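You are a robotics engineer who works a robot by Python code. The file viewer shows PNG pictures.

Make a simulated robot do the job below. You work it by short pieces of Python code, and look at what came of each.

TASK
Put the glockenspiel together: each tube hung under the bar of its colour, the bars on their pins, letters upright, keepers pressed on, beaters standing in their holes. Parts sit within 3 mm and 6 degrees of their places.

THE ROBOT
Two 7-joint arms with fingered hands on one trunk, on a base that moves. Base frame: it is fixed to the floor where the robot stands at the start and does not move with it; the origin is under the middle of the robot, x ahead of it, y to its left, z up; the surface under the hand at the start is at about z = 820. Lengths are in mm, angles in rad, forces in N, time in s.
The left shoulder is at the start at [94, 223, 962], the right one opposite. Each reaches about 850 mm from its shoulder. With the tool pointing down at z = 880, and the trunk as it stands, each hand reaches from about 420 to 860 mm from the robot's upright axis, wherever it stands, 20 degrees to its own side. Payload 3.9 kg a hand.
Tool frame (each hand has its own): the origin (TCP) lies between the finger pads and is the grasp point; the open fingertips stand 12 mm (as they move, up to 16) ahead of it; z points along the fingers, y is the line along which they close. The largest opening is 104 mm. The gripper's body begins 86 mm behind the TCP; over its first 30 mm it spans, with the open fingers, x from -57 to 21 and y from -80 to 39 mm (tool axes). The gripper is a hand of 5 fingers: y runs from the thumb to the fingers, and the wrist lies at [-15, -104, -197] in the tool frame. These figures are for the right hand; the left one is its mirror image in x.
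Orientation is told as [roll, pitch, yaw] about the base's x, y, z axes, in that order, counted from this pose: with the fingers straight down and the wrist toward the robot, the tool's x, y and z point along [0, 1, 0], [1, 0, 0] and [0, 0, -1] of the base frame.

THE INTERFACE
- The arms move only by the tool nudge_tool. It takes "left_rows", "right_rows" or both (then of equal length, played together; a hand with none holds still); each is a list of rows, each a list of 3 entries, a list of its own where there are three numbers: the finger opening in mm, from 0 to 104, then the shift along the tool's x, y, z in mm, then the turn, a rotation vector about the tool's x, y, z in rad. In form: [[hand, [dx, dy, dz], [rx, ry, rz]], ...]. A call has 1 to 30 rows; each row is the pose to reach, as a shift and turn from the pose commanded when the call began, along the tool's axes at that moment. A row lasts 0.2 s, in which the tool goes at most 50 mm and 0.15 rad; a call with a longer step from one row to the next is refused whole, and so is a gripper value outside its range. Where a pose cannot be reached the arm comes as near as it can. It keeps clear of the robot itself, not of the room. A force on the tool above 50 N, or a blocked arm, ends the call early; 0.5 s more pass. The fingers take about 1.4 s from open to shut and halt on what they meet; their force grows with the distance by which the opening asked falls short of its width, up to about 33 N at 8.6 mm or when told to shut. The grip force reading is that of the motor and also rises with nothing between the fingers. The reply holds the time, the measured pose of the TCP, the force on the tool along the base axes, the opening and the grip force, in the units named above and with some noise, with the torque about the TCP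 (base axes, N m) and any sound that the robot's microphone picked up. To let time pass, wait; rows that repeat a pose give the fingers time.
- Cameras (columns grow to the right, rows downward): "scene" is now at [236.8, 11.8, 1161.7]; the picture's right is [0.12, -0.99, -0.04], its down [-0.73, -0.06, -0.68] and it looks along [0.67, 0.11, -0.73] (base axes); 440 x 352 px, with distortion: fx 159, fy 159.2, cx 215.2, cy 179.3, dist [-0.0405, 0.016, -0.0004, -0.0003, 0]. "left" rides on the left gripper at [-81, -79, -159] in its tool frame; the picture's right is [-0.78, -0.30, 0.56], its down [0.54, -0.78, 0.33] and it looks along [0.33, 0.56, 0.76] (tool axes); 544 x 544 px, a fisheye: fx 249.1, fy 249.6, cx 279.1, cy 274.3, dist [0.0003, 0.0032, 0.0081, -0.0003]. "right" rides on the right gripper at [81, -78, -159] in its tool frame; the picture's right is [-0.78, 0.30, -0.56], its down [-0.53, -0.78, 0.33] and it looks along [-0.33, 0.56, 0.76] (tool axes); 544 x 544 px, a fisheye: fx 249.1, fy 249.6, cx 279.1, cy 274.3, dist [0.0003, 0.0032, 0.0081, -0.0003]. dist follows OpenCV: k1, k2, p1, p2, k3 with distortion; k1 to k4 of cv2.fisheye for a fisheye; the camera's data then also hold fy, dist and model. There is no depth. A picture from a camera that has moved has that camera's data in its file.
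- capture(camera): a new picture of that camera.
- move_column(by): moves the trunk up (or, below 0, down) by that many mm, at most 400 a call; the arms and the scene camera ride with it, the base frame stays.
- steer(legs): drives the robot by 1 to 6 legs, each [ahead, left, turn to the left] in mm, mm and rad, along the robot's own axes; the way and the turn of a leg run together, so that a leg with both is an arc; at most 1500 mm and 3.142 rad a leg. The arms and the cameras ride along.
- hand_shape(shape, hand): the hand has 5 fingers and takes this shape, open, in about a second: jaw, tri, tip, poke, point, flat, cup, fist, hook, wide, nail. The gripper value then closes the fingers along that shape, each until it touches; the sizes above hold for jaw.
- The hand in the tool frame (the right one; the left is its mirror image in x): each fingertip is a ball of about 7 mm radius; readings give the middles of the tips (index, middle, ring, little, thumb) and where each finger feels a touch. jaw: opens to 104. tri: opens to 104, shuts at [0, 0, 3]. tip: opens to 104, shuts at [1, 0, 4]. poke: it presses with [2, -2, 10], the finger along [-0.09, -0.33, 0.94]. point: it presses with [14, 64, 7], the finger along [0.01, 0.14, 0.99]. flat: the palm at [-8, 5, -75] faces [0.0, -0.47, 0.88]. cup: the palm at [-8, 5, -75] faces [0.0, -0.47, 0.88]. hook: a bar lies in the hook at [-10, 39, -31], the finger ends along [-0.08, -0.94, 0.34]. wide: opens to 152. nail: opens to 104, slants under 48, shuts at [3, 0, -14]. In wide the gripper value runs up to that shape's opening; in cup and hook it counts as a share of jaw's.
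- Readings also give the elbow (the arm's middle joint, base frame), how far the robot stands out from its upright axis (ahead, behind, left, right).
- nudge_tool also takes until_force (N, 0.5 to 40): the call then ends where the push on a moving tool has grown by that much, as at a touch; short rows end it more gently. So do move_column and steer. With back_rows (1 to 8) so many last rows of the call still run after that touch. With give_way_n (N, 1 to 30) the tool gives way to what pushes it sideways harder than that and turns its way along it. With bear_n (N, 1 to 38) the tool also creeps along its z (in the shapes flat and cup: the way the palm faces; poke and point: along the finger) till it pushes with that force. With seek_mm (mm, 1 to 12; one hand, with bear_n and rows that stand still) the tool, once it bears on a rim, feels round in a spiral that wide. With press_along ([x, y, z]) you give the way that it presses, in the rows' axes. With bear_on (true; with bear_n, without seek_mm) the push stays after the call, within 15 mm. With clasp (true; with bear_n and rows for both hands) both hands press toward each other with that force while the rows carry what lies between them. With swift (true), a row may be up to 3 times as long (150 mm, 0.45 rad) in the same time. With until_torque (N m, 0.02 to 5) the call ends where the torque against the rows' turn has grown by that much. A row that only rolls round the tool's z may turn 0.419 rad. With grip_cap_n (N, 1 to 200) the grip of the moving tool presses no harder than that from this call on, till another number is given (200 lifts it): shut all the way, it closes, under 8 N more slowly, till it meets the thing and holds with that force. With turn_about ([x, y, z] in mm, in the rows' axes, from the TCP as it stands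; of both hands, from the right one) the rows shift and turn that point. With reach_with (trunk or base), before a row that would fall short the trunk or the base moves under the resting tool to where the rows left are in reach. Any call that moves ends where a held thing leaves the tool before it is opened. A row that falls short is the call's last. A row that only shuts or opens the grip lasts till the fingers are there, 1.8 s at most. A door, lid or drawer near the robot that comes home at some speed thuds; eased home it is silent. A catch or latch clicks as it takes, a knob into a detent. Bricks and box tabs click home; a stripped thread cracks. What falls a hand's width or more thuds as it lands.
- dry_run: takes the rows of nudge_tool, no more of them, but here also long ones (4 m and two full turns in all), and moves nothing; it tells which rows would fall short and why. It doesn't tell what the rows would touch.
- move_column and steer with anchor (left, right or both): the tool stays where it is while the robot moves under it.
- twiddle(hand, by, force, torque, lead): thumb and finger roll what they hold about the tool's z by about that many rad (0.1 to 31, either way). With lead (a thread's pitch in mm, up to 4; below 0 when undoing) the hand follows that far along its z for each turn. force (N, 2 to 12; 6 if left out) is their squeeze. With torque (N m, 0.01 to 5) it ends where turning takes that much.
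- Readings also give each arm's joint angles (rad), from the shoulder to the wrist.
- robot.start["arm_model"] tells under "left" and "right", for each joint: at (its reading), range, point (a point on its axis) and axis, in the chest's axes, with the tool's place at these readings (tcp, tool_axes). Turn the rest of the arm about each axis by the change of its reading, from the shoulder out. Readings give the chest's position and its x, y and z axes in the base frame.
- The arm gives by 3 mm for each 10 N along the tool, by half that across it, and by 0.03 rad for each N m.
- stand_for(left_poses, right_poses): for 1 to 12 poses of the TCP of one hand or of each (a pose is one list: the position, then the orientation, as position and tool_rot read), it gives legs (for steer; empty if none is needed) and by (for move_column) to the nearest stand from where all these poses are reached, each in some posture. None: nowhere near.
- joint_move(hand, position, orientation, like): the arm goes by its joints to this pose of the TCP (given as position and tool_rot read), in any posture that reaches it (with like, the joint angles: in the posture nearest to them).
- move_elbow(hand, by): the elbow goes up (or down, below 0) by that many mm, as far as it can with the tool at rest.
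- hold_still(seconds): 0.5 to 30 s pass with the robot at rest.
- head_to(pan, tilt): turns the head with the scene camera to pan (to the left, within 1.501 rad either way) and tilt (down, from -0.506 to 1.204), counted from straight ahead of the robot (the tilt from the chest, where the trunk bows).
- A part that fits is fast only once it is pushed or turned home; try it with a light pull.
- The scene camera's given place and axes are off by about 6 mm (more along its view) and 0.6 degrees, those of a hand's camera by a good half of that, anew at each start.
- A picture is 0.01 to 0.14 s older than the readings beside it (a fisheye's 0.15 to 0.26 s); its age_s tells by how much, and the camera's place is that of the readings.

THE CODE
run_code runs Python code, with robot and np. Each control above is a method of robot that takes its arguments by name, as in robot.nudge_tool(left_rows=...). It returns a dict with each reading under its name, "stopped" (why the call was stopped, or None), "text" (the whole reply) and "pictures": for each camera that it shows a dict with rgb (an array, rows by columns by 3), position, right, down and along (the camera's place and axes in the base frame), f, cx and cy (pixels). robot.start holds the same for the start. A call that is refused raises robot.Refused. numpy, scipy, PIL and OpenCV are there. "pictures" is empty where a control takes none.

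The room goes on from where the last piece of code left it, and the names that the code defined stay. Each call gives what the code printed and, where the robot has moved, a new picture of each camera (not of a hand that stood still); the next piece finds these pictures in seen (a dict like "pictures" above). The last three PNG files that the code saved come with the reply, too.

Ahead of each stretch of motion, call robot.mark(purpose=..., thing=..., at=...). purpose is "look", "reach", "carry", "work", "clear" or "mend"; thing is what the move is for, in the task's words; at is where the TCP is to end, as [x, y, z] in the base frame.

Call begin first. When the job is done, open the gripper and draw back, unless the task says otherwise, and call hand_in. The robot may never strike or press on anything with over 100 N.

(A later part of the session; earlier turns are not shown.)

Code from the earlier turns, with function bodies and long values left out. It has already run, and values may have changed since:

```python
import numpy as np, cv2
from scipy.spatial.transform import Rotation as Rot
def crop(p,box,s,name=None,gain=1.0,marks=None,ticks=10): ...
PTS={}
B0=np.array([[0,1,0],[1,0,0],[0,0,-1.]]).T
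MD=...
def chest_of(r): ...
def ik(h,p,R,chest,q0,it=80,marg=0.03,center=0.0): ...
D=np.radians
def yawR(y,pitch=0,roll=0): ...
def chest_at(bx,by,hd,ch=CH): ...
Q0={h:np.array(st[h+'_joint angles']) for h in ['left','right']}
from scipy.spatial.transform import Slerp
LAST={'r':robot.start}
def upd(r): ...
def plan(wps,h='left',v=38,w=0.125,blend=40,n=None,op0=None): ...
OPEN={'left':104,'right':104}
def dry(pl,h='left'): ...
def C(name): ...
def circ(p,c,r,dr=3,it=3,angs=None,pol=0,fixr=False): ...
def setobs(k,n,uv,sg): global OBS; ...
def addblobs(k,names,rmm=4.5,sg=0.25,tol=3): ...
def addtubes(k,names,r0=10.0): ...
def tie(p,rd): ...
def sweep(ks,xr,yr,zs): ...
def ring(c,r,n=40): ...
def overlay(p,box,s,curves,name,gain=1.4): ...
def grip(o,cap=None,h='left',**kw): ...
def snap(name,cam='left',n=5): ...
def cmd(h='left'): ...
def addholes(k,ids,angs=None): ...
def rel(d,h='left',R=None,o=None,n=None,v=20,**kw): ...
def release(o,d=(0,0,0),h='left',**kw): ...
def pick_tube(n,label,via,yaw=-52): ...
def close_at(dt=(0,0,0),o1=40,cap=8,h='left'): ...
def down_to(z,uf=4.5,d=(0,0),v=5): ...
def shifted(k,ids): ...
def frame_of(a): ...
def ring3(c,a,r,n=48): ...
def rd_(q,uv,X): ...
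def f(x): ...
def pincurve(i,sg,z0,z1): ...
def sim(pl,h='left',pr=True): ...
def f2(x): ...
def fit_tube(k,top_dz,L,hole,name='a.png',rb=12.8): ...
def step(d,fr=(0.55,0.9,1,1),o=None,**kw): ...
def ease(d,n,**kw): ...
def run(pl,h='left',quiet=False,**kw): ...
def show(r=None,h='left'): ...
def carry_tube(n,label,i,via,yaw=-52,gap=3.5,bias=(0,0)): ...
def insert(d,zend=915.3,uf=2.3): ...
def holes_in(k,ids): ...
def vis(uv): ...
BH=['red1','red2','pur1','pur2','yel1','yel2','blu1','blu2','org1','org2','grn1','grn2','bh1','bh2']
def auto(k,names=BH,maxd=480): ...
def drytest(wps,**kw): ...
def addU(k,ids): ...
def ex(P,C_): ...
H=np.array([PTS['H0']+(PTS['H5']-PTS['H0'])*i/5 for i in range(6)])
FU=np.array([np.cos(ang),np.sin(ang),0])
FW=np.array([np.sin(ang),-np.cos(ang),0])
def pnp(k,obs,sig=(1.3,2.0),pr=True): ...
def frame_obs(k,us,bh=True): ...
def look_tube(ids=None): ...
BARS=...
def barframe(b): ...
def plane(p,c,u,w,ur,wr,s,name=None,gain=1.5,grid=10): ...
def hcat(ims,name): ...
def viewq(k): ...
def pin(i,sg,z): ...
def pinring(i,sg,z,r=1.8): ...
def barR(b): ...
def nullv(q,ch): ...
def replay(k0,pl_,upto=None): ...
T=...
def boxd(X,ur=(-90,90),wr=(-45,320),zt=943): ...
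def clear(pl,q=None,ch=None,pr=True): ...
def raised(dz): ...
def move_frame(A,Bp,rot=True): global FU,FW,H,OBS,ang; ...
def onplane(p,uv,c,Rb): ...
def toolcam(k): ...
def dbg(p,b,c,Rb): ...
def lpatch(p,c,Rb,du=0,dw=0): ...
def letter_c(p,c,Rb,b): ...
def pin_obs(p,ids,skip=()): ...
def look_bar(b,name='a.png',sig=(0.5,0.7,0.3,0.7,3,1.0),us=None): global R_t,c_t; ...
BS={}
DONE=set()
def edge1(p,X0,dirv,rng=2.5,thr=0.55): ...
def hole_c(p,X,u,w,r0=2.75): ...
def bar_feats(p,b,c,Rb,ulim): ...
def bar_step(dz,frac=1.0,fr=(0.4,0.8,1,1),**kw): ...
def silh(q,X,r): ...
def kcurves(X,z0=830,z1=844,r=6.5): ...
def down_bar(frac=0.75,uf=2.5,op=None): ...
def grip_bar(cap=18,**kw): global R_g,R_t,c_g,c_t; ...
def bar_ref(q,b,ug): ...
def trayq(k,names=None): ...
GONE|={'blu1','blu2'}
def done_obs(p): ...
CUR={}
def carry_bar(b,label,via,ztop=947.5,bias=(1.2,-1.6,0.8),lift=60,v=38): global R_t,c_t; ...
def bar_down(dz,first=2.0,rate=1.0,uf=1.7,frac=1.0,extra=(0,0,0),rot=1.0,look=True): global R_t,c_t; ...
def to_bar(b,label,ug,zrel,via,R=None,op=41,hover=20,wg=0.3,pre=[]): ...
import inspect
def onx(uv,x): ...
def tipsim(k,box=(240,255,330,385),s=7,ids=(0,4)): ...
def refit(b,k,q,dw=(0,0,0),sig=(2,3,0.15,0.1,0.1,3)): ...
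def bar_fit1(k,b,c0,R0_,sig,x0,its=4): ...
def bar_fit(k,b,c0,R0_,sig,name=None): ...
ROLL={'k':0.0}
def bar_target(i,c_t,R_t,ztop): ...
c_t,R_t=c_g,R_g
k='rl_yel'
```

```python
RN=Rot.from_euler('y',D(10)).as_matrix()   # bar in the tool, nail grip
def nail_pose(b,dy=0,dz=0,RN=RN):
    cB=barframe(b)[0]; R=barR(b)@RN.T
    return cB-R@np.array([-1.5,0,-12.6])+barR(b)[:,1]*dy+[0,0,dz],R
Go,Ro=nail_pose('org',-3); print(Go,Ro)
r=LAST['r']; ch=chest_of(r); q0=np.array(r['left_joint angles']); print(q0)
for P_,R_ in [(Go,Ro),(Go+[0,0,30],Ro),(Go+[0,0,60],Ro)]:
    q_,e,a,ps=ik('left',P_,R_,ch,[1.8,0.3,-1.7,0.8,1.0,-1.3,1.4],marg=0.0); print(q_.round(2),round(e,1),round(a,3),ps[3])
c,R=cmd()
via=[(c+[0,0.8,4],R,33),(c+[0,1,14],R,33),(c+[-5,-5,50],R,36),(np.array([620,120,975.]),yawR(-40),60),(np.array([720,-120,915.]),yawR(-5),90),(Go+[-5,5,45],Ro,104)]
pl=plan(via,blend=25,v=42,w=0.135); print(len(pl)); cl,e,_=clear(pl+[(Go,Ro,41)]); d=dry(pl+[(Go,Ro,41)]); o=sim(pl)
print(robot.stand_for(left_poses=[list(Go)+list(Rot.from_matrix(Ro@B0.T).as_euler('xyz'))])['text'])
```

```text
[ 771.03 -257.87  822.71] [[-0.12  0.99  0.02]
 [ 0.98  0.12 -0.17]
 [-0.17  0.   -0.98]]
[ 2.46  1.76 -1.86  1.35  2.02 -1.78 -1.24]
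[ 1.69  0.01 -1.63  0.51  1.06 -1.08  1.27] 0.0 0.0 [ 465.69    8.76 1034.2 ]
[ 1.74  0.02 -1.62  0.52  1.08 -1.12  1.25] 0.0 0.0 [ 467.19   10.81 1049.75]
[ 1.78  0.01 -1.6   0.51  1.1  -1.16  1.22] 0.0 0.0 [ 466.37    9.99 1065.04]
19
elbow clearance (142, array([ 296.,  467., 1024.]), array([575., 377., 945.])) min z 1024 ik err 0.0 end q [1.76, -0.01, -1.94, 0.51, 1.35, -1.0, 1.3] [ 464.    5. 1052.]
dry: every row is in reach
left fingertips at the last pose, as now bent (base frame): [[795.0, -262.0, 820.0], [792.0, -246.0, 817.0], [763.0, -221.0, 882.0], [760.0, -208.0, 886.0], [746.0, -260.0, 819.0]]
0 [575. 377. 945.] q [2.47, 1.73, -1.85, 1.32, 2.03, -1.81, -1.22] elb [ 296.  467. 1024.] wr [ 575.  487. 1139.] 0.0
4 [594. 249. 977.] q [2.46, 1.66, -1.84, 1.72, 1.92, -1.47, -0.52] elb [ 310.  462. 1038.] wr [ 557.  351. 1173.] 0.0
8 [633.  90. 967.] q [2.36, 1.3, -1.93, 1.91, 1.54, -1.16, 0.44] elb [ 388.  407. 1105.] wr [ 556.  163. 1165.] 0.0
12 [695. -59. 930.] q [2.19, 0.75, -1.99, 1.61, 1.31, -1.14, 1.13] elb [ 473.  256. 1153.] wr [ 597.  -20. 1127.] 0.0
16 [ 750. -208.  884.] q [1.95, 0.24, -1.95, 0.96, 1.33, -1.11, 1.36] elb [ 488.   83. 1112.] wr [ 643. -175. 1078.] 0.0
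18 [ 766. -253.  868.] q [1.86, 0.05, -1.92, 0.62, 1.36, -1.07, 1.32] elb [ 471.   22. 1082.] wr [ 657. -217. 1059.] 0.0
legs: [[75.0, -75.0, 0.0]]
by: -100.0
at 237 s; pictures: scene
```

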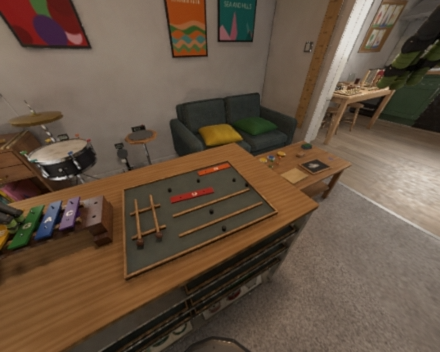

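```python
via[-1]=(Go+[-2,1,42],Ro,104)
pl=plan(via,blend=25,v=42,w=0.135)
robot.mark(purpose='reach',thing='orange bar',at=Go.round().tolist())
r=run(pl)
if not r['stopped']:
    r=upd(robot.hand_shape(shape='nail',hand='left')); OPEN['left']=104; show(r)
    c,R=cmd(); t=Go+[0,0,17]
    r=run([(c+(t-c)*f,R,o) for f,o in [(0.12,88),(0.26,72),(0.42,57),(0.6,46),(0.8,42),(0.95,42),(1,42),(1,42)]],until_force=3); print(r['left_fingertips'])
    k='bh_org'; snap(k); q=trayq(k); print('true-cmd',q['P']-cmd()[0],'bar in tool',q['R'].T@(barframe('org')[0]-q['P']))
    bar_ref(q,'org',0)
    hcat([tipsim(k),plane(q,barframe('org')[0],*barframe('org')[1:3],(-90,60),(-40,50),6)],'a.png')
```

```text
t 242.0 p [769.2, -255.0, 865.6] rpy [-9.7, -0.1, 7.0] F [-0.5, -0.9, 0.6] M [0.0, -0.02, 0.02] w 98.8 gf 0.0 elb [476.1, 20.0, 1083.7] 
    ['stops so far: 1']
t 242.9 p [769.0, -255.2, 865.7] rpy [-9.7, -0.1, 7.0] F [-0.3, -0.4, 0.6] M [0.01, 0.0, -0.03] w 90.7 gf 0.1 elb [476.1, 20.0, 1083.7] 
    ['stops so far: 1']
t 244.7 p [772.4, -257.4, 839.6] rpy [-9.7, 0.1, 7.0] F [-1.2, -0.3, -0.1] M [0.02, 0.0, 0.01] w 42.5 gf 0.0 elb [471.2, 16.5, 1067.0] 
    ['stops so far: 1']
[[-0.8, 29.2, -13.9], [8.3, -4.0, -46.5], [25.0, -7.0, -55.2], [35.5, -8.6, -62.0], [-0.5, -30.0, -15.4]]
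pnp bh_org 3 rms 0.04 true-read [-0.39  2.24  1.21]
true-cmd [0.97 2.71 1.1 ] bar in tool [-0.93  1.71  5.67]
hole shift [-0.12 -0.23 -0.  ] 2.6571080667443985
{'hole': [0.0, 0.0], 'let': [0.0, 0.0]} [np.float64(-14.7), np.float64(-14.8), np.float64(-15.0), np.float64(-14.8), np.float64(-14.9), np.float64(-14.7), np.float64(-14.9), np.float64(-15.0), np.float64(-14.8), np.float64(-15.1), np.float64(-14.9), np.float64(-15.1), np.float64(-14.9), np.float64(-14.6), np.float64(-15.0), np.float64(-14.8), np.float64(-14.9)]
{-1: np.float64(-14.899999999955853), 1: np.float64(14.900000000017174)} [np.float64(-79.7), np.float64(-79.5), np.float64(-79.9), np.float64(-79.6), np.float64(-80.0), np.float64(-79.8)]
at 245 s; pictures: scene, left, a.png
```

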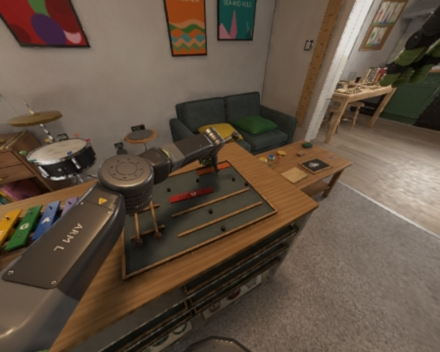

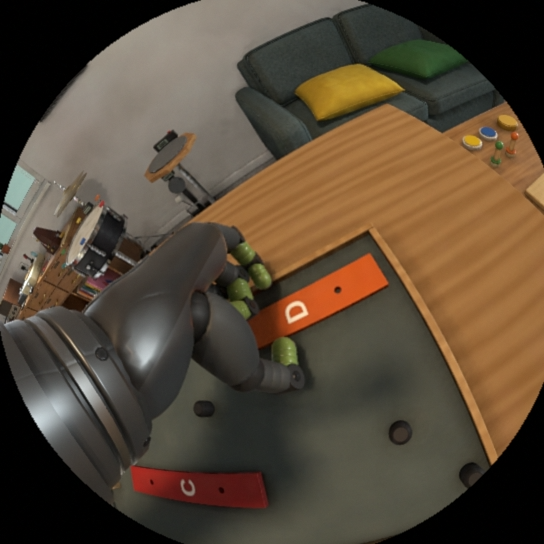

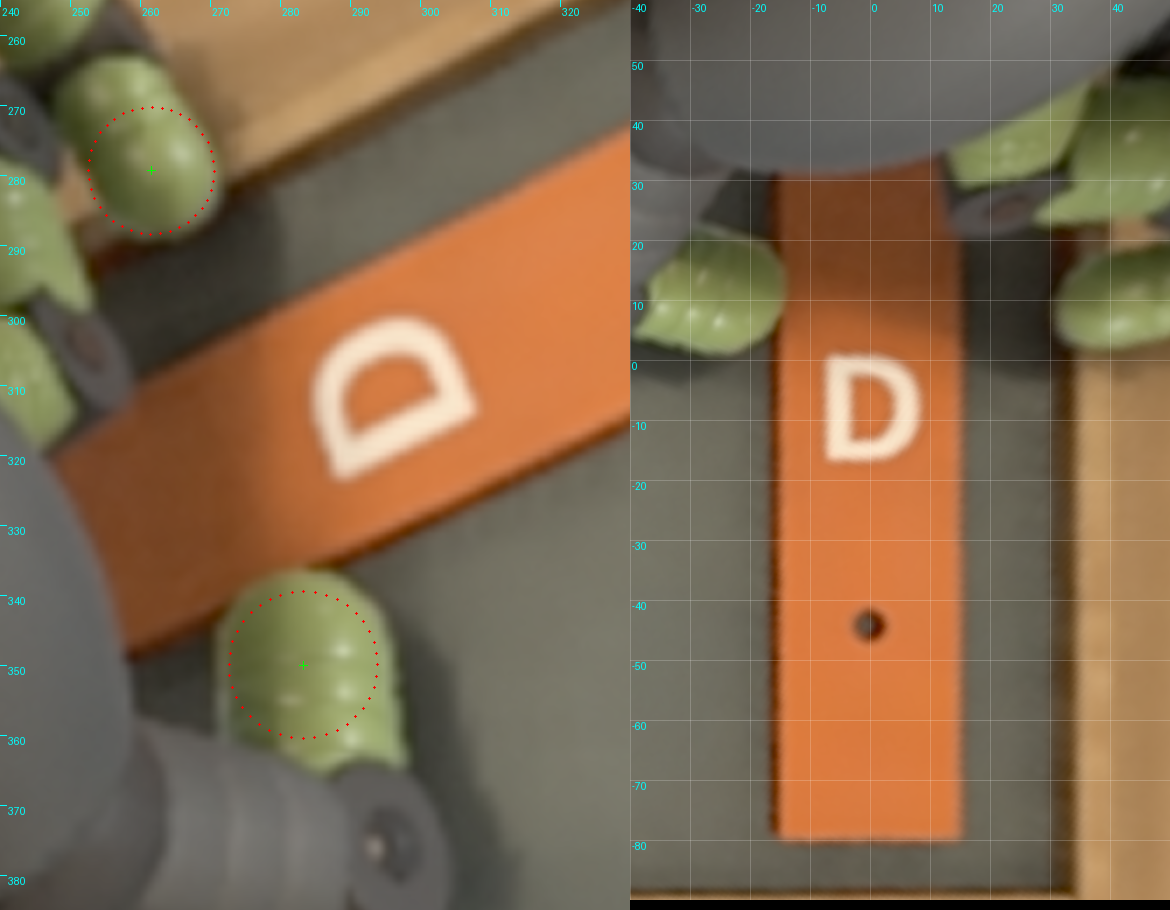

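```python
c,R=cmd(); cB,uB,wB,nB,sp=barframe('org'); Z=np.array([0,0,-1.])
path=[(-2.5,-2,4),(-4.3,-3.2,9),(-4.3,-3.2,12.5),(-4.3,-3.8,14.3),(-4.3,-6,15.3),(-4.3,-9,16.3),(-4.3,-12,17),(-4.3,-15,17.3),(-4.3,-16.8,17.3),(-4.3,-16.8,17.3)]
r=run([(c+a*uB+b_*wB+z*Z,R,42) for a,b_,z in path],until_force=7); print(r['left_fingertips'])
k='n4'; snap(k); q=trayq(k,['redA','redB'] if 'redA' in BH else list(BARS['red'][:2])); print(q['P'])
c2,R2=refit('org',k,q,-9.5*wB)
hcat([tipsim(k),dbg(toolcam(k),'org',c2,R2)],'a.png')
```

```text
t 246.9 p [756.6, -263.3, 822.5] rpy [-9.7, -0.1, 7.0] F [0.3, -0.9, 0.0] M [-0.03, 0.0, 0.01] w 42.2 gf 0.0 elb [475.0, 22.9, 1062.8] 
    ['left_touch: [[-1.2, 22.7, -11.4], -, -, -, -]', 'stops so far: 1']
[[-0.9, 28.6, -13.9], [8.3, -4.0, -46.5], [25.0, -7.0, -55.2], [35.5, -8.6, -62.0], [-0.5, -30.0, -15.4]]
pnp n4 1 rms 0.03 true-read [1.13 1.44 0.96]
[ 757.73 -261.86  823.46]
bar n4 change [-1.31 -0.26 -0.   -0.01 -0.    0.57] cost 2.5 c [ -0.29   6.95 -12.26] rot [0.04 9.69 0.75]
[ 764.39 -259.25  835.38] 96.27598536860633
at 247 s; pictures: scene, left, a.png
```

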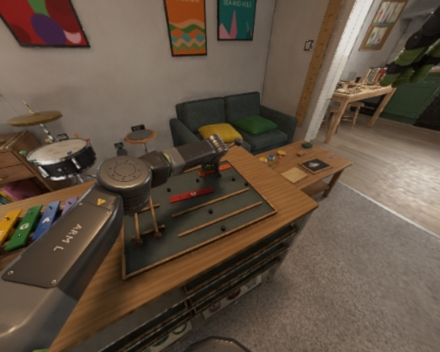

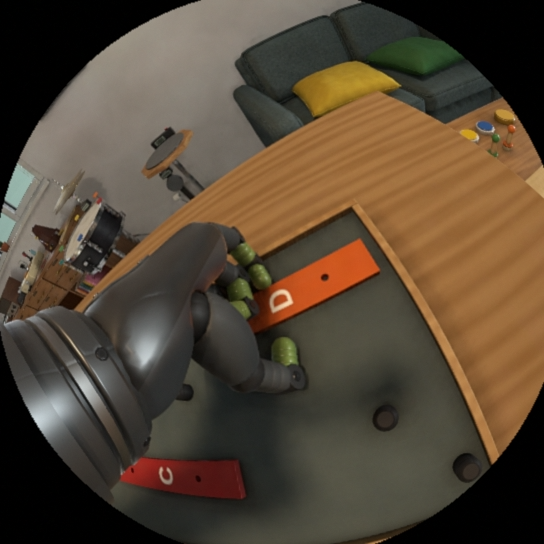

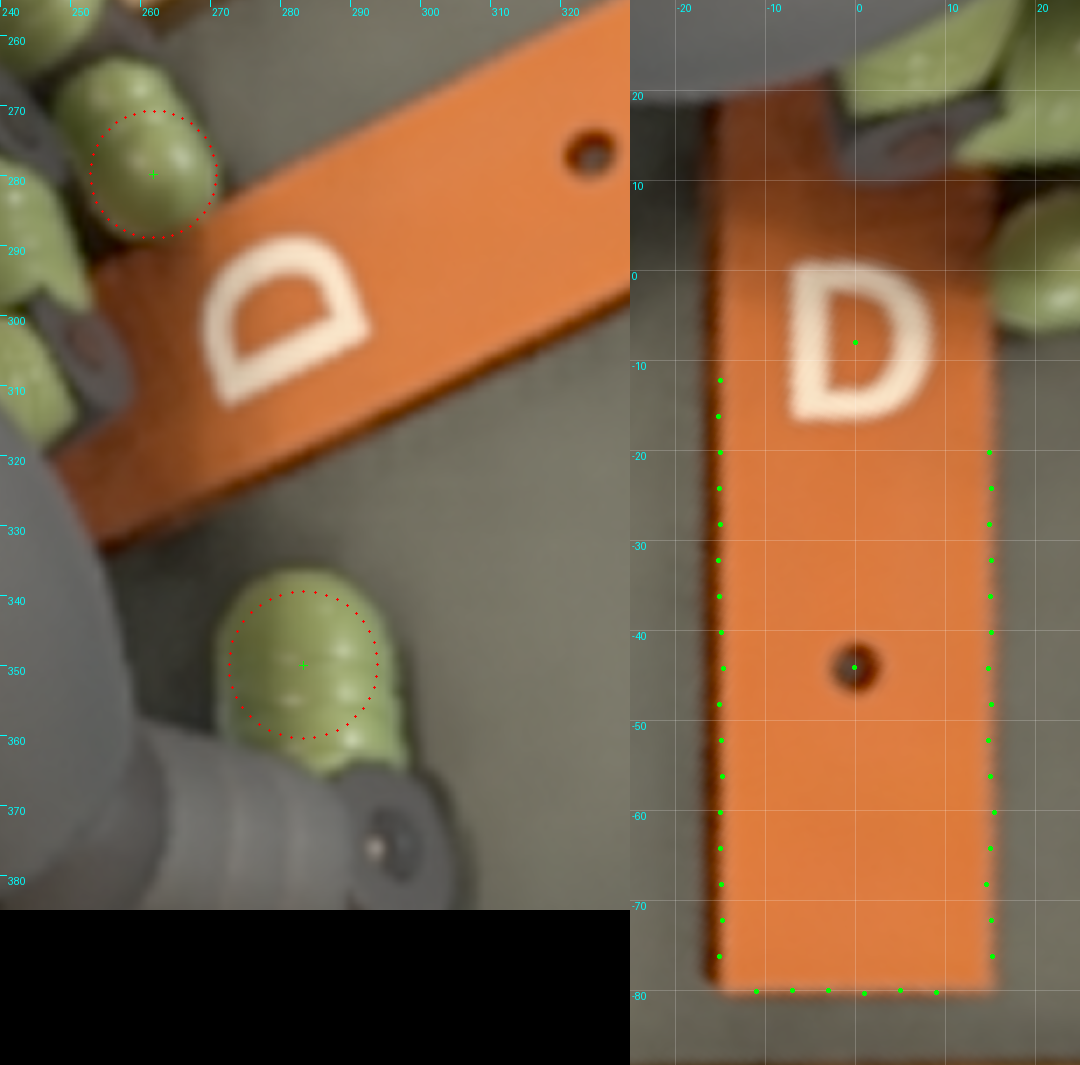

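```python
c,R=cmd(); t=c-0.7*uB+0.5*wB+[0,0,-1.2]
r=run([(t,R,42),(t,R,42),(t,R,42),(t,R,42),(t,R,0)],bear_n=3,grip_cap_n=5); print(r['left_fingertips'])
GONE.update(BARS['org'][:2])
k='n6'; snap(k)
c_g,R_g=bar_fit(k,'org',c2+[0.7,-7.5,-0.5],R2,[1.5,3,1.0,2,1,3])
hcat([tipsim(k),dbg(toolcam(k),'org',c_g,R_g)],'a.png')
```

```text
t 248.5 p [754.9, -264.8, 820.7] rpy [-9.7, 0.1, 6.9] F [-1.4, -0.2, 4.3] M [-0.01, 0.02, -0.03] w 38.4 gf 0.0 elb [474.3, 21.6, 1061.7] 
    ['left_mean force: [-0.25, 0.87, 3.23]', 'left_touch: [[2.6, 23.7, -7.2], -, -, -, [1.9, -26.9, -8.2]]', 'stops so far: 1']
[[-1.5, 27.2, -13.3], [8.3, -4.0, -46.5], [25.0, -7.0, -55.2], [35.5, -8.6, -62.0], [-1.4, -25.5, -16.0]]
bar n6 change [-0.66  3.59 -0.44 -0.53  0.09  1.09] cost 2.3 c [ -0.26   3.01 -13.2 ] rot [-0.58  9.79  1.79]
at 248 s; pictures: scene, left, a.png
```

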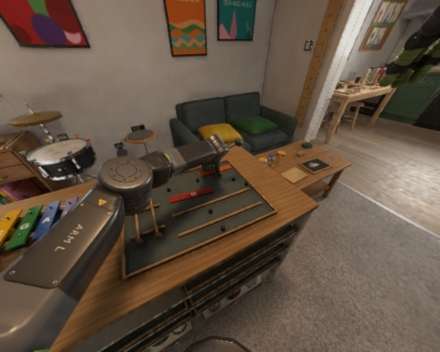

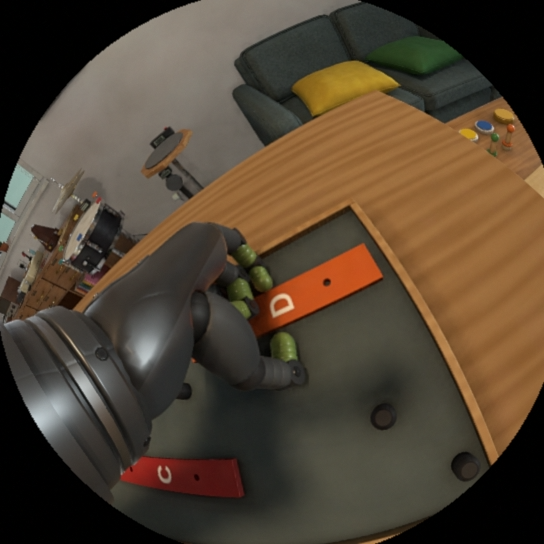

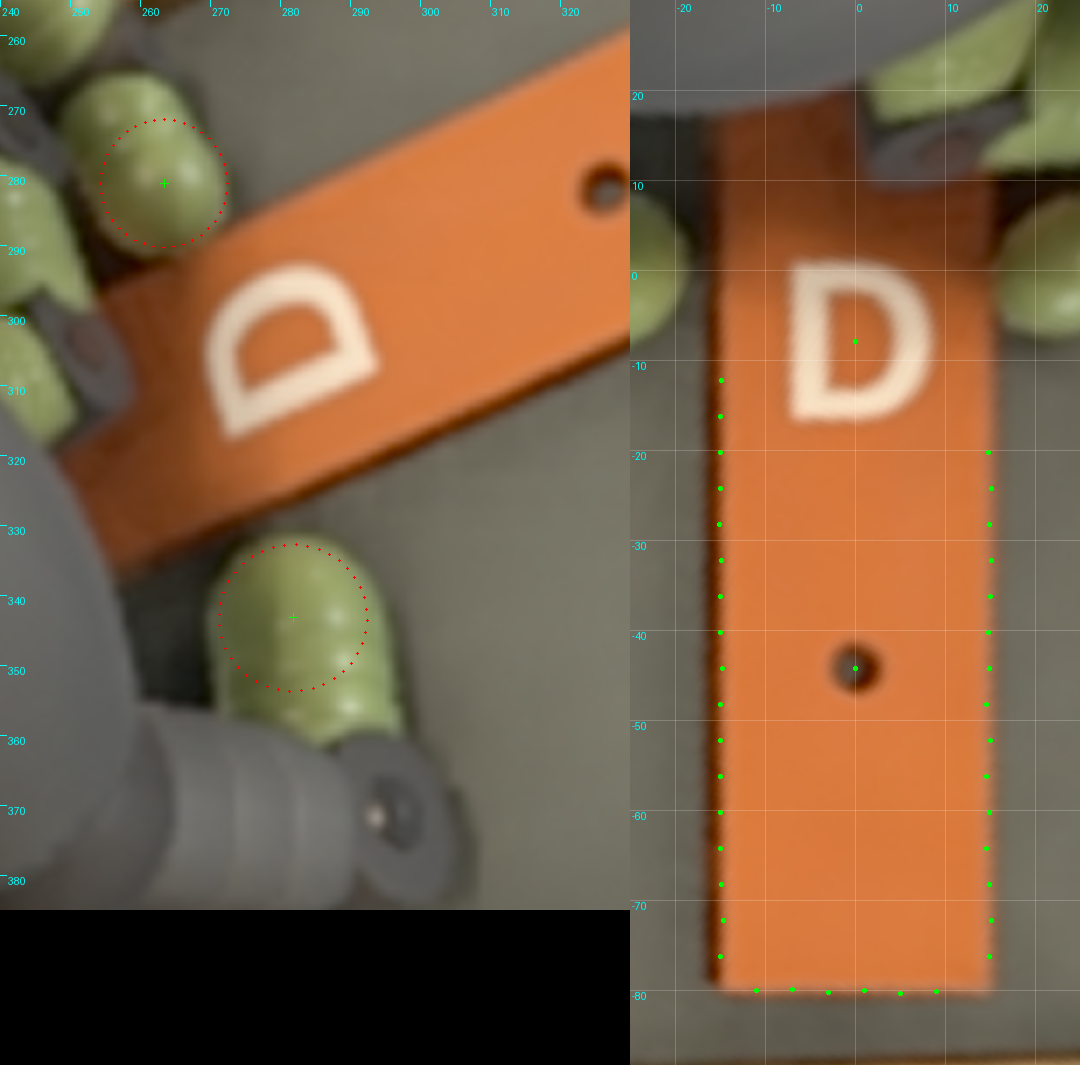

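```python
r=grip(0,5); print(r['left_fingertips'])
k='n6'; snap(k)
c_g,R_g=bar_fit(k,'org',c_g+[0,-3.5,0],R_g,[1.5,3,1.0,2,1,3])
hcat([tipsim(k),dbg(toolcam(k),'org',c_g,R_g)],'a.png')
```

```text
t 248.8 p [754.9, -264.8, 820.7] rpy [-9.7, 0.1, 7.0] F [-0.1, 0.1, 2.8] M [0.01, 0.05, 0.01] w 38.4 gf 0.1 elb [474.3, 21.6, 1061.7] 
    ['left_mean force: [-1.24, 0.12, 2.95]', 'left_touch: [[2.5, 22.9, -7.9], -, -, -, [2.1, -25.4, -7.7]]', 'stops so far: 1']
[[-1.5, 27.2, -13.3], [8.3, -4.0, -46.5], [25.0, -7.0, -55.2], [35.5, -8.6, -62.0], [-1.8, -23.0, -17.1]]
bar n6 change [ 0.19  3.77 -0.05 -0.56  0.15 -0.09] cost 1.9 c [ -0.08   3.25 -13.25] rot [-1.13  9.95  1.66]
at 249 s; pictures: scene, a.png
```

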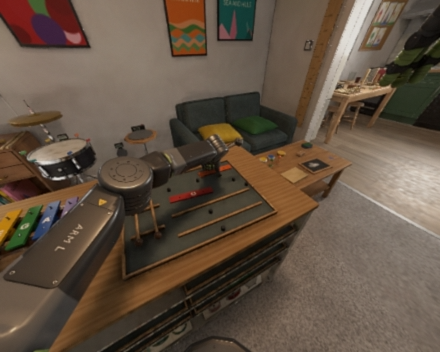

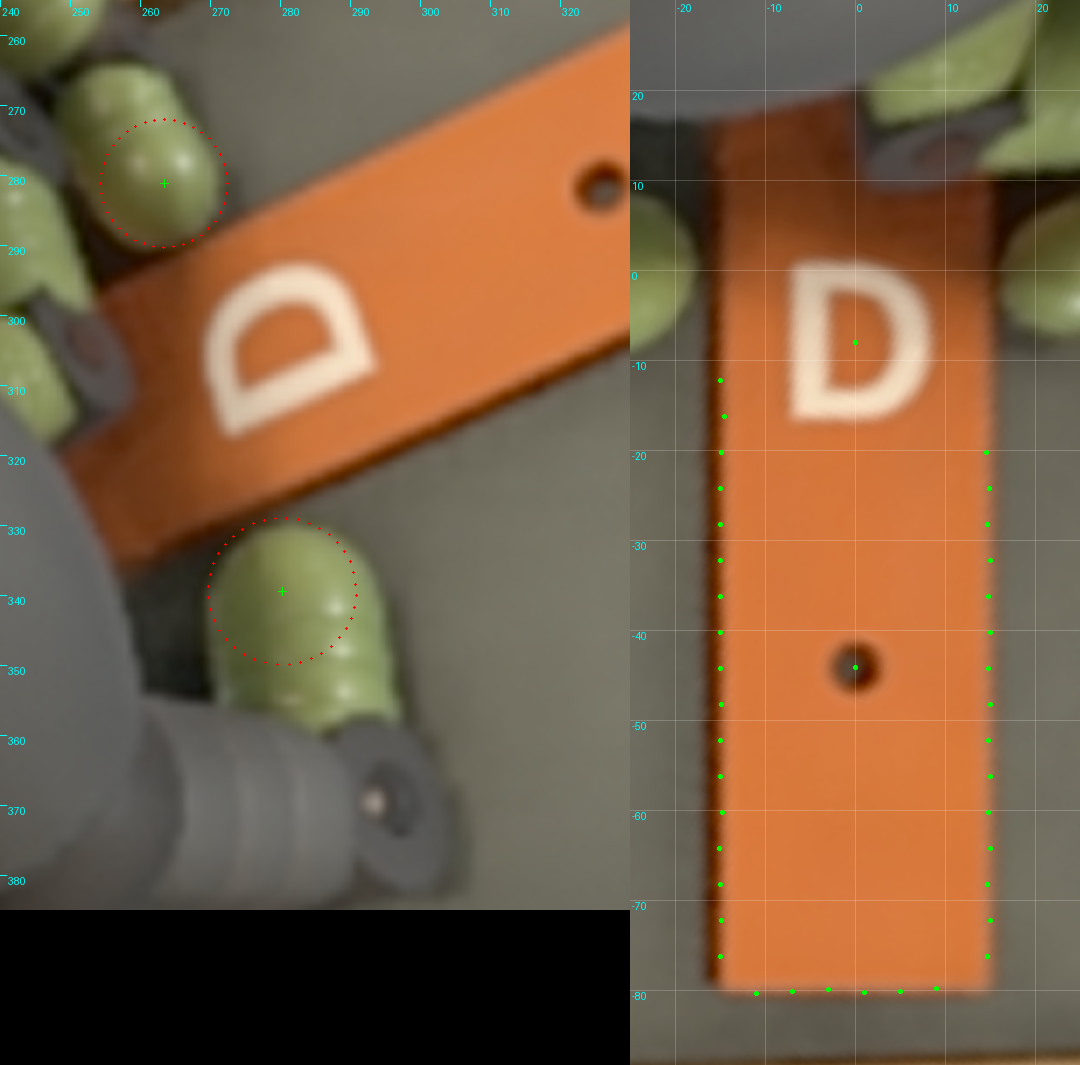

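```python
c,R=cmd()
r=run([(c,R,0)]*5,bear_n=1.5,grip_cap_n=6); print(r['left_fingertips'])
k='n6'; snap(k)
c_g,R_g=bar_fit(k,'org',c_g+[0,-2.5,0],R_g,[1.5,3,1.0,2,1,3])
hcat([tipsim(k),dbg(toolcam(k),'org',c_g,R_g)],'a.png')
```

```text
t 250.4 p [758.2, -264.1, 820.7] rpy [-9.7, -0.2, 7.2] F [-0.2, 0.1, 1.7] M [-0.03, 0.0, 0.02] w 28.9 gf 3.1 elb [474.3, 21.6, 1061.7] 
    ['left_mean force: [-0.59, -0.14, 1.48]', 'left_touch: [[-1.8, 16.0, -12.8], -, -, -, [-1.3, -13.6, -11.0]]', 'stops so far: 1']
[[-2.1, 22.1, -14.4], [8.9, -2.6, -56.1], [25.6, -5.8, -62.2], [35.5, -6.8, -68.5], [-1.6, -20.1, -14.8]]
bar n6 change [-0.24  0.67 -0.1   0.51  0.26  0.09] cost 1.9 c [ -0.33   1.44 -13.35] rot [-0.63 10.19  1.79]
at 250 s; pictures: scene, left, a.png
```

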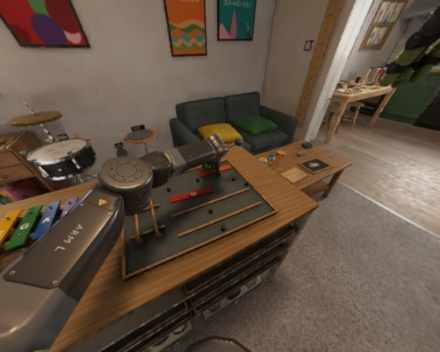

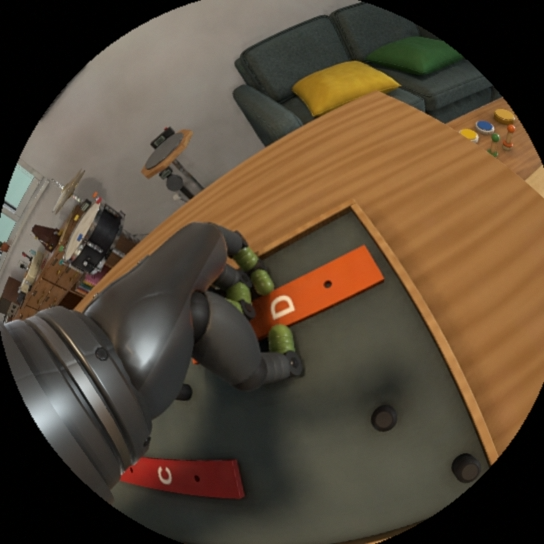

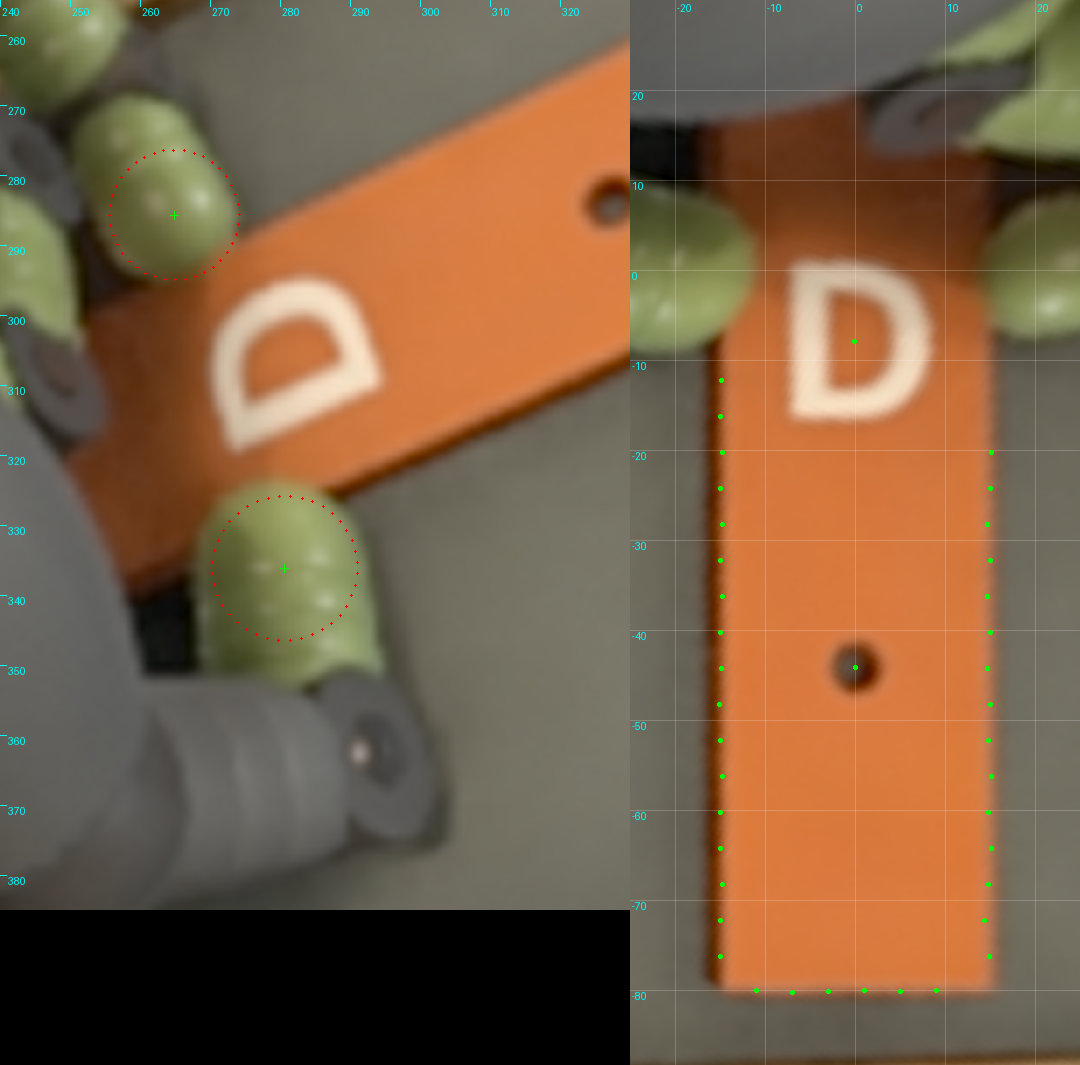

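```python
c,R=cmd()
robot.mark(purpose='carry',thing='orange bar',at=bar_target(1,c_g,R_g,926)[0].round().tolist())
r=run([(c,R,0),(c,R,0)]+[(c+[0,0,z],R,0) for z in (8,16,22,22)]); print(r['left_fingertips'])
k='n7'; snap(k); c_t,R_t=bar_fit(k,'org',c_g+[0,-1.5,1.5],R_g,[1,2,1.5,3,5,3])
hcat([tipsim(k),dbg(toolcam(k),'org',c_t,R_t)],'a.png')
```

```text
t 252.1 p [757.0, -263.0, 841.2] rpy [-9.7, -0.1, 7.0] F [-0.2, 0.0, -1.1] M [-0.01, -0.02, 0.0] w 27.1 gf 6.0 elb [478.1, 24.3, 1073.9] 
    ['left_touch: [[2.3, 17.3, -8.2], -, -, -, [1.9, -13.0, -7.0]]', 'stops so far: 1']
[[-1.9, 21.4, -14.4], [8.9, -2.6, -56.1], [24.7, -5.0, -63.2], [36.1, -6.4, -68.8], [-1.5, -19.1, -15.3]]
bar n7 change [ 0.45  1.08  2.64 -1.1  12.63 -2.1 ] cost 4.5 c [-0.41  1.   -9.05] rot [-1.34 22.85 -0.34]
at 252 s; pictures: scene, left, a.png
```

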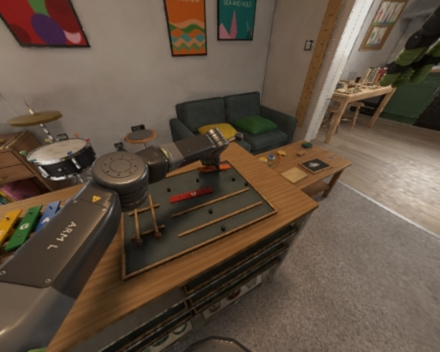

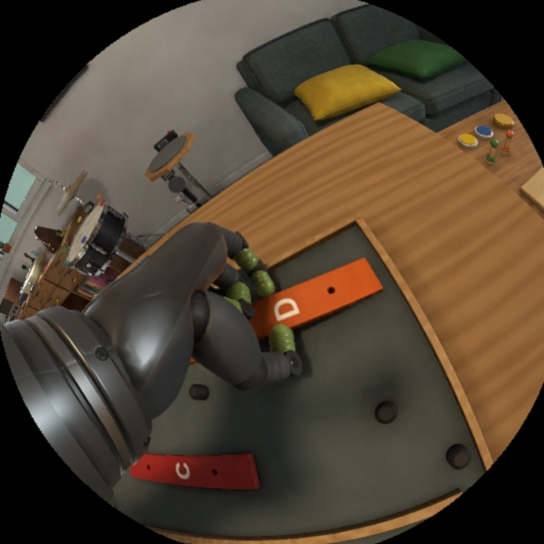

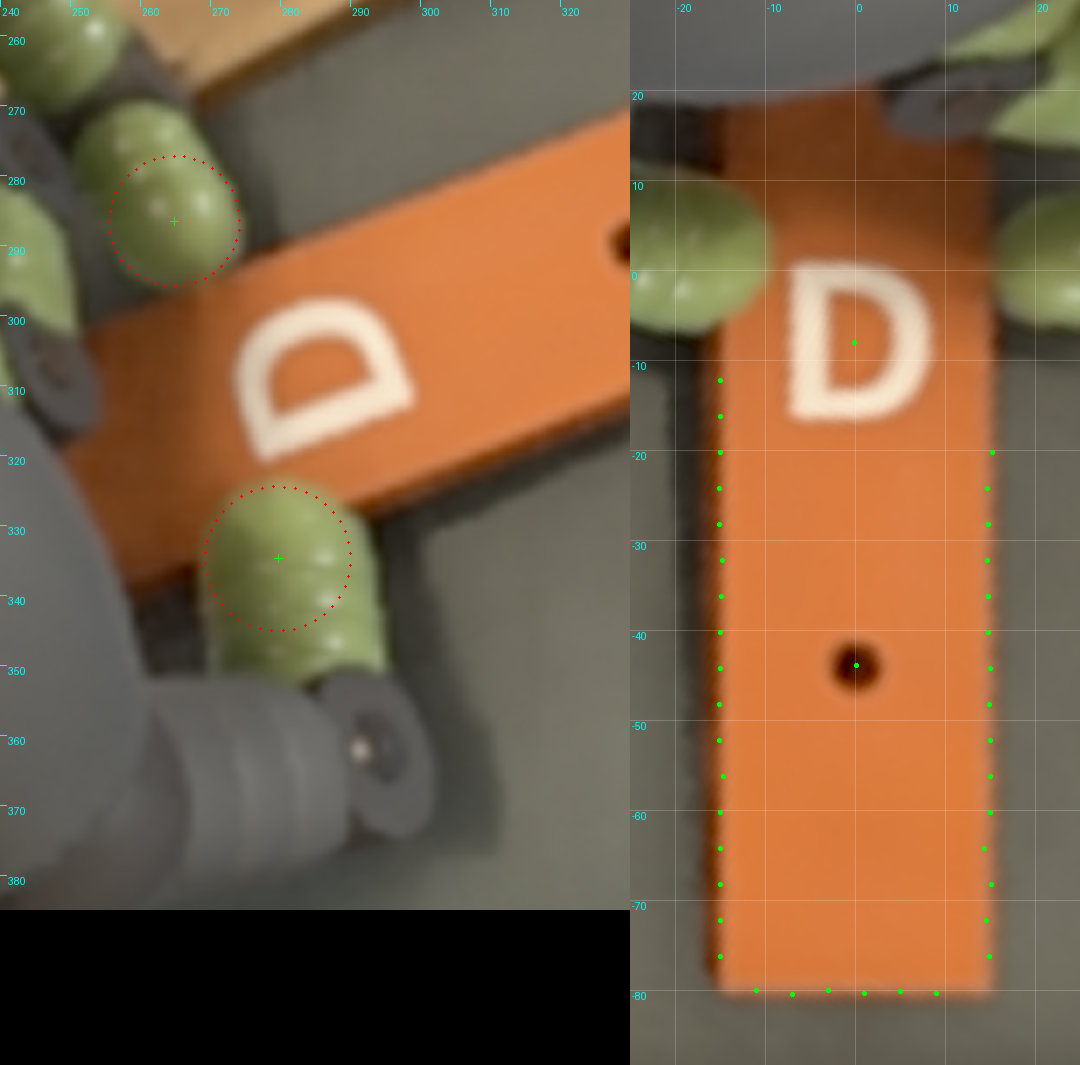

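```python
c,R=cmd(); r=run([(c+[0,0,z],R,0) for z in (6,9,9,9)])
print(r['left_fingertips'])
k='n9'; snap(k); c_t,R_t=bar_fit(k,'org',c_t,R_t,[1,2,1.0,3,5,4]); q=trayq(k); print(q['P'], 'near end', q['P']+q['R']@(c_t-80*R_t[:,0]))
hcat([tipsim(k),dbg(toolcam(k),'org',c_t,R_t)],'a.png')
```

```text
t 253.4 p [756.9, -262.2, 851.5] rpy [-9.7, -0.1, 7.2] F [-0.2, -0.3, -0.2] M [0.0, 0.02, -0.01] w 27.1 gf 6.1 elb [475.0, 26.6, 1076.9] 
    ['left_mean force: [0.15, 0.09, -0.35]', 'left_touch: [[1.9, 16.7, -7.7], -, -, -, [2.6, -12.8, -7.8]]', 'stops so far: 1']
[[-1.9, 21.4, -14.4], [8.9, -2.8, -58.3], [24.4, -3.8, -64.8], [36.7, -6.0, -70.8], [-1.5, -19.1, -15.3]]
bar n9 change [-0.08  0.14  0.    0.3   0.99  0.75] cost 2.1 c [-0.53  1.14 -9.03] rot [-1.19 23.83  0.47]
pnp n9 2 rms 0.05 true-read [0.28 1.09 0.51]
[ 757.18 -261.11  852.01] near end [ 767.59 -336.97  841.42]
at 253 s; pictures: scene, left, a.png
```

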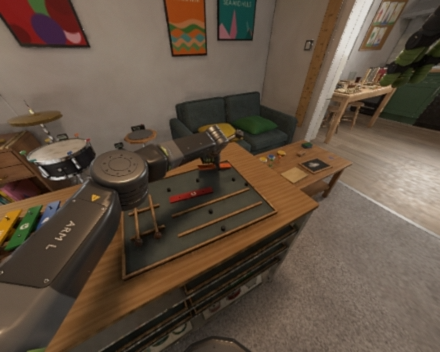

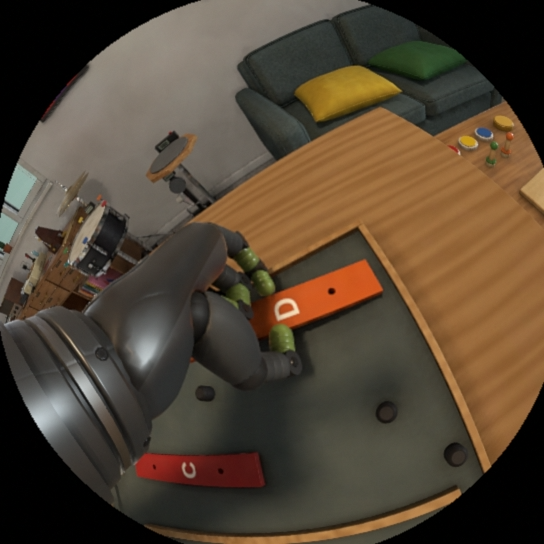

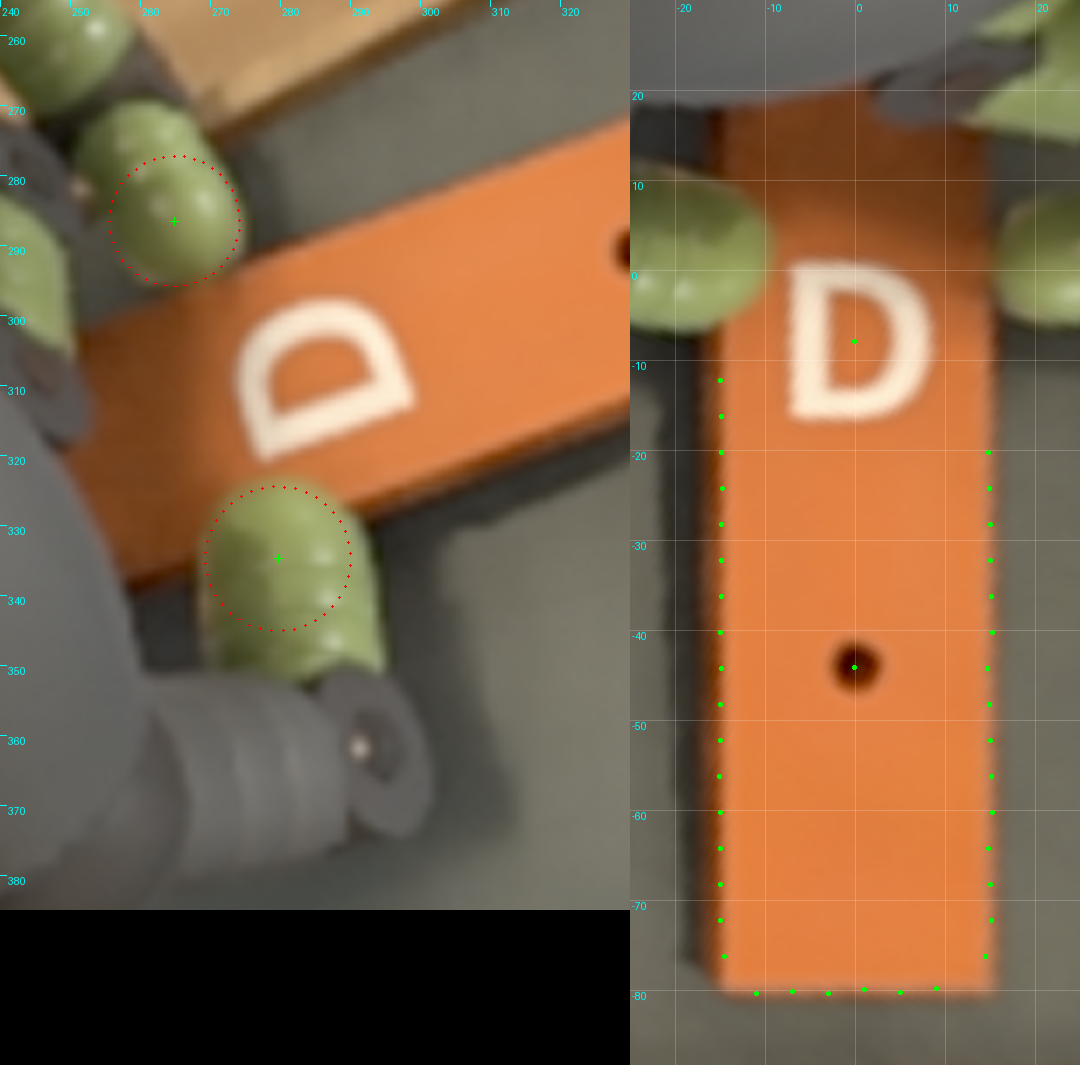

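```python
c_g,R_g=c_t,R_t; ROLL['k']=0.7
def carry_nail(b,label,via_fn,extra_pitch=0.0,ztop=950,bias=(1.0,-1.4,0.8),go_=True):
    i=BARS[b][2]; Rt_=Rot.from_euler('y',D(extra_pitch)).as_matrix()@R_t
    Pt,Rt=bar_target(i,c_t,Rt_,ztop); Pt=Pt+bias
    c,R=cmd(); sl=Slerp([0,1],Rot.from_matrix([R,Rt]))
    pl=plan(via_fn(c,R,sl)+[(Pt*[1,1,0]+[0,0,968],Rt,0),(Pt+[0,0,1.5],Rt,0)],blend=25,v=40,w=0.12)+[(Pt,Rt,0)]*2
    print(len(pl),Pt); cl,e,_=clear(pl+[(Pt-[0,0,24],Rt,0)]); d=dry(pl+[(Pt-[0,0,24],Rt,0)])
    if go_ and cl>105 and 'every row' in d['text']:
        CUR['b']=b; robot.mark(purpose='carry',thing=label,at=(Pt-[0,0,ztop-926]).round().tolist())
        r=run(pl); print(r['left_fingertips'])
        if not r['stopped']: return look_bar(b,sig=(0.7,1,1,2,5,2))
    return pl
vf=lambda c,R,sl:[(c+[-5,5,35],sl(0.04).as_matrix(),0),(np.array([715,-80,930.]),sl(0.25).as_matrix(),0),(np.array([650,130,980.]),sl(0.62).as_matrix(),0)]
pl=carry_nail('org','orange bar',vf,-1.0,go_=False); o=sim(pl)
```

```text
23 [567.3  423.74 942.28]
elbow clearance (147, array([ 360.,  428., 1086.]), array([567., 424., 918.])) min z 1065 ik err 31.0 end q [2.64, 1.42, -2.57, 0.74, 2.35, -2.0, -1.45] [ 360.  428. 1086.]
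dry: left hand would fall short: row 19, 20, 21, 22, 23 (row 19: joint 3, 6 at its end (1 is at the shoulder); short by 8.0 mm and 0.017 rad; another posture of the arm reaches the last pose; with reach_with the robot looks for a place from which the rows are in reach)
left fingertips at the last pose, as now bent (base frame): [[572.0, 404.0, 931.0], [595.0, 432.0, 968.0], [613.0, 435.0, 968.0], [626.0, 439.0, 969.0], [567.0, 444.0, 932.0]]
0 [ 753. -263.  866.] q [1.86, 0.09, -1.87, 0.74, 1.29, -1.1, 1.38] elb [ 480.   29. 1084.] wr [ 645. -223. 1058.] 0.0
4 [ 725. -132.  917.] q [2.02, 0.64, -1.84, 1.38, 1.35, -1.04, 1.19] elb [ 495.  208. 1121.] wr [ 637.  -60. 1110.] 0.0
8 [685.  18. 953.] q [2.08, 1.11, -1.74, 1.6, 1.71, -1.06, 0.48] elb [ 439.  350. 1101.] wr [ 636.  124. 1145.] 0.0
12 [639. 169. 978.] q [2.1, 1.39, -1.64, 1.46, 2.09, -1.4, -0.26] elb [ 380.  415. 1076.] wr [ 642.  292. 1165.] 0.0
16 [596. 323. 972.] q [2.12, 1.5, -1.62, 1.11, 2.19, -1.86, -0.84] elb [ 353.  435. 1065.] wr [ 643.  445. 1153.] 0.0
20 [567. 424. 944.] q [2.72, 1.42, -2.57, 0.77, 2.33, -2.01, -1.39] elb [ 358.  429. 1091.] wr [ 643.  531. 1116.] 10.9
22 [567. 424. 942.] q [2.71, 1.42, -2.57, 0.77, 2.33, -2.01, -1.39] elb [ 358.  429. 1091.] wr [ 643.  531. 1115.] 10.2
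at 253 s; pictures: scene
```

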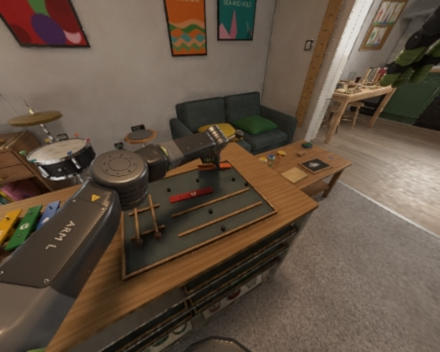

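```python
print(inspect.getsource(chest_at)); r=LAST['r']; print(r['robot x, y, heading'],chest_of(r)[0],Q0['left'], MD['left']['rg'])
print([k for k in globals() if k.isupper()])
def chest_move(dx,dy,dh,r=None):
    r=r or LAST['r']; bx,by,bh=r['robot x, y, heading']; p,A=chest_of(r); Rz=Rot.from_euler('z',dh).as_matrix(); b0=np.array([bx,by,0])
    return Rz@(p-b0)+b0+[dx,dy,0],Rz@A
def bar_place(i,pitch,z):
    R=np.stack([FU,FW,[0,0,-1.]],1)@Rot.from_euler('y',D(pitch)).as_matrix().T; return H[i]*[1,1,0]+[0,0,z],R
TT={'org':bar_place(1,25,917),'orgH':bar_place(1,25,965),'red':bar_place(0,22,917),'redH':bar_place(0,22,965),'redpick':nail_pose('red',0,0,np.eye(3))}
for n in ['k1','k2','k3','k4','k5','k6']: TT[n]=(PTS[n]*[1,1,0]+[0,0,841],yawR(-20))
for i in (0,5): TT['kp%d'%i]=(pin(i,1,938),yawR(-20))
def evs(ch,TT,marg=0.05):
    out={}
    for n,(p,R) in TT.items():
        best=1e9
        for q0 in [np.array([2.1,1.4,-1.6,1.3,2.1,-1.6,-0.9]),np.array([1.8,0.4,-1.7,1.0,1.1,-1.2,1.2])]:
            q,e,a,ps=ik('left',p,R,ch,q0,it=40,marg=marg); best=min(best,e+300*a)
            if best<1: break
        if best>=1: out[n]=round(best)
    return out
for dx,dy,dh in [(0,0,0),(0,0,8),(0,0,15),(-7,60,0),(-12,100,0),(15,0,8),(15,0,15),(10,60,0),(10,60,-8),(5,100,-8),(10,40,5)]:
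    print((dx,dy,dh),evs(chest_move(dx,dy,D(dh)),TT))
```

```text
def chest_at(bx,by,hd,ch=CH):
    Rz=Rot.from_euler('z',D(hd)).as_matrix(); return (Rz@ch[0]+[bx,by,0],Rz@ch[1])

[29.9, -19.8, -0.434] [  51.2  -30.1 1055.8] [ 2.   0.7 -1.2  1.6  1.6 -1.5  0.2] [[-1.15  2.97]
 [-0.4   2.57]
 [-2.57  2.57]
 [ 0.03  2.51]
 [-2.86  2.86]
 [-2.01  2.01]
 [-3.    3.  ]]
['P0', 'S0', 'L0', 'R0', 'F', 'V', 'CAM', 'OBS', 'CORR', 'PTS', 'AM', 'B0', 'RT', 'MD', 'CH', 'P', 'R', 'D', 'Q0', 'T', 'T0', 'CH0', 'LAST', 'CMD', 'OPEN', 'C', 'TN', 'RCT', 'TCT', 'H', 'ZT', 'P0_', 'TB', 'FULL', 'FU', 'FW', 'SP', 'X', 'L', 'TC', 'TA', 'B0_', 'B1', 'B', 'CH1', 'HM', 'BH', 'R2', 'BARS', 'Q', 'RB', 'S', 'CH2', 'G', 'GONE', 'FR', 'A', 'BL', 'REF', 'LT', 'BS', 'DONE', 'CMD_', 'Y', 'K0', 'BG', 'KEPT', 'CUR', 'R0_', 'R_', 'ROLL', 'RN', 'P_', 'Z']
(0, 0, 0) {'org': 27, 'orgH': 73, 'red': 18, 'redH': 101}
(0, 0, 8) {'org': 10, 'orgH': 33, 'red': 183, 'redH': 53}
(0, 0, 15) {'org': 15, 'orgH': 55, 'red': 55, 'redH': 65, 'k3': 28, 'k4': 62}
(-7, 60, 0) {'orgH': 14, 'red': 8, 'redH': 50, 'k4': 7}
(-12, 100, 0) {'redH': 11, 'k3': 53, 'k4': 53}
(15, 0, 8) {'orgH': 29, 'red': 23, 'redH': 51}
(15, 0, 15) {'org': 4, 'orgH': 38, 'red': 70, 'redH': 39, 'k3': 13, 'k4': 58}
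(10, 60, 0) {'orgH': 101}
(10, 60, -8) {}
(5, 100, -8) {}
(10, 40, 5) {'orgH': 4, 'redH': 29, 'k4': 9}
at 253 s; pictures: none, as the robot has not moved
```

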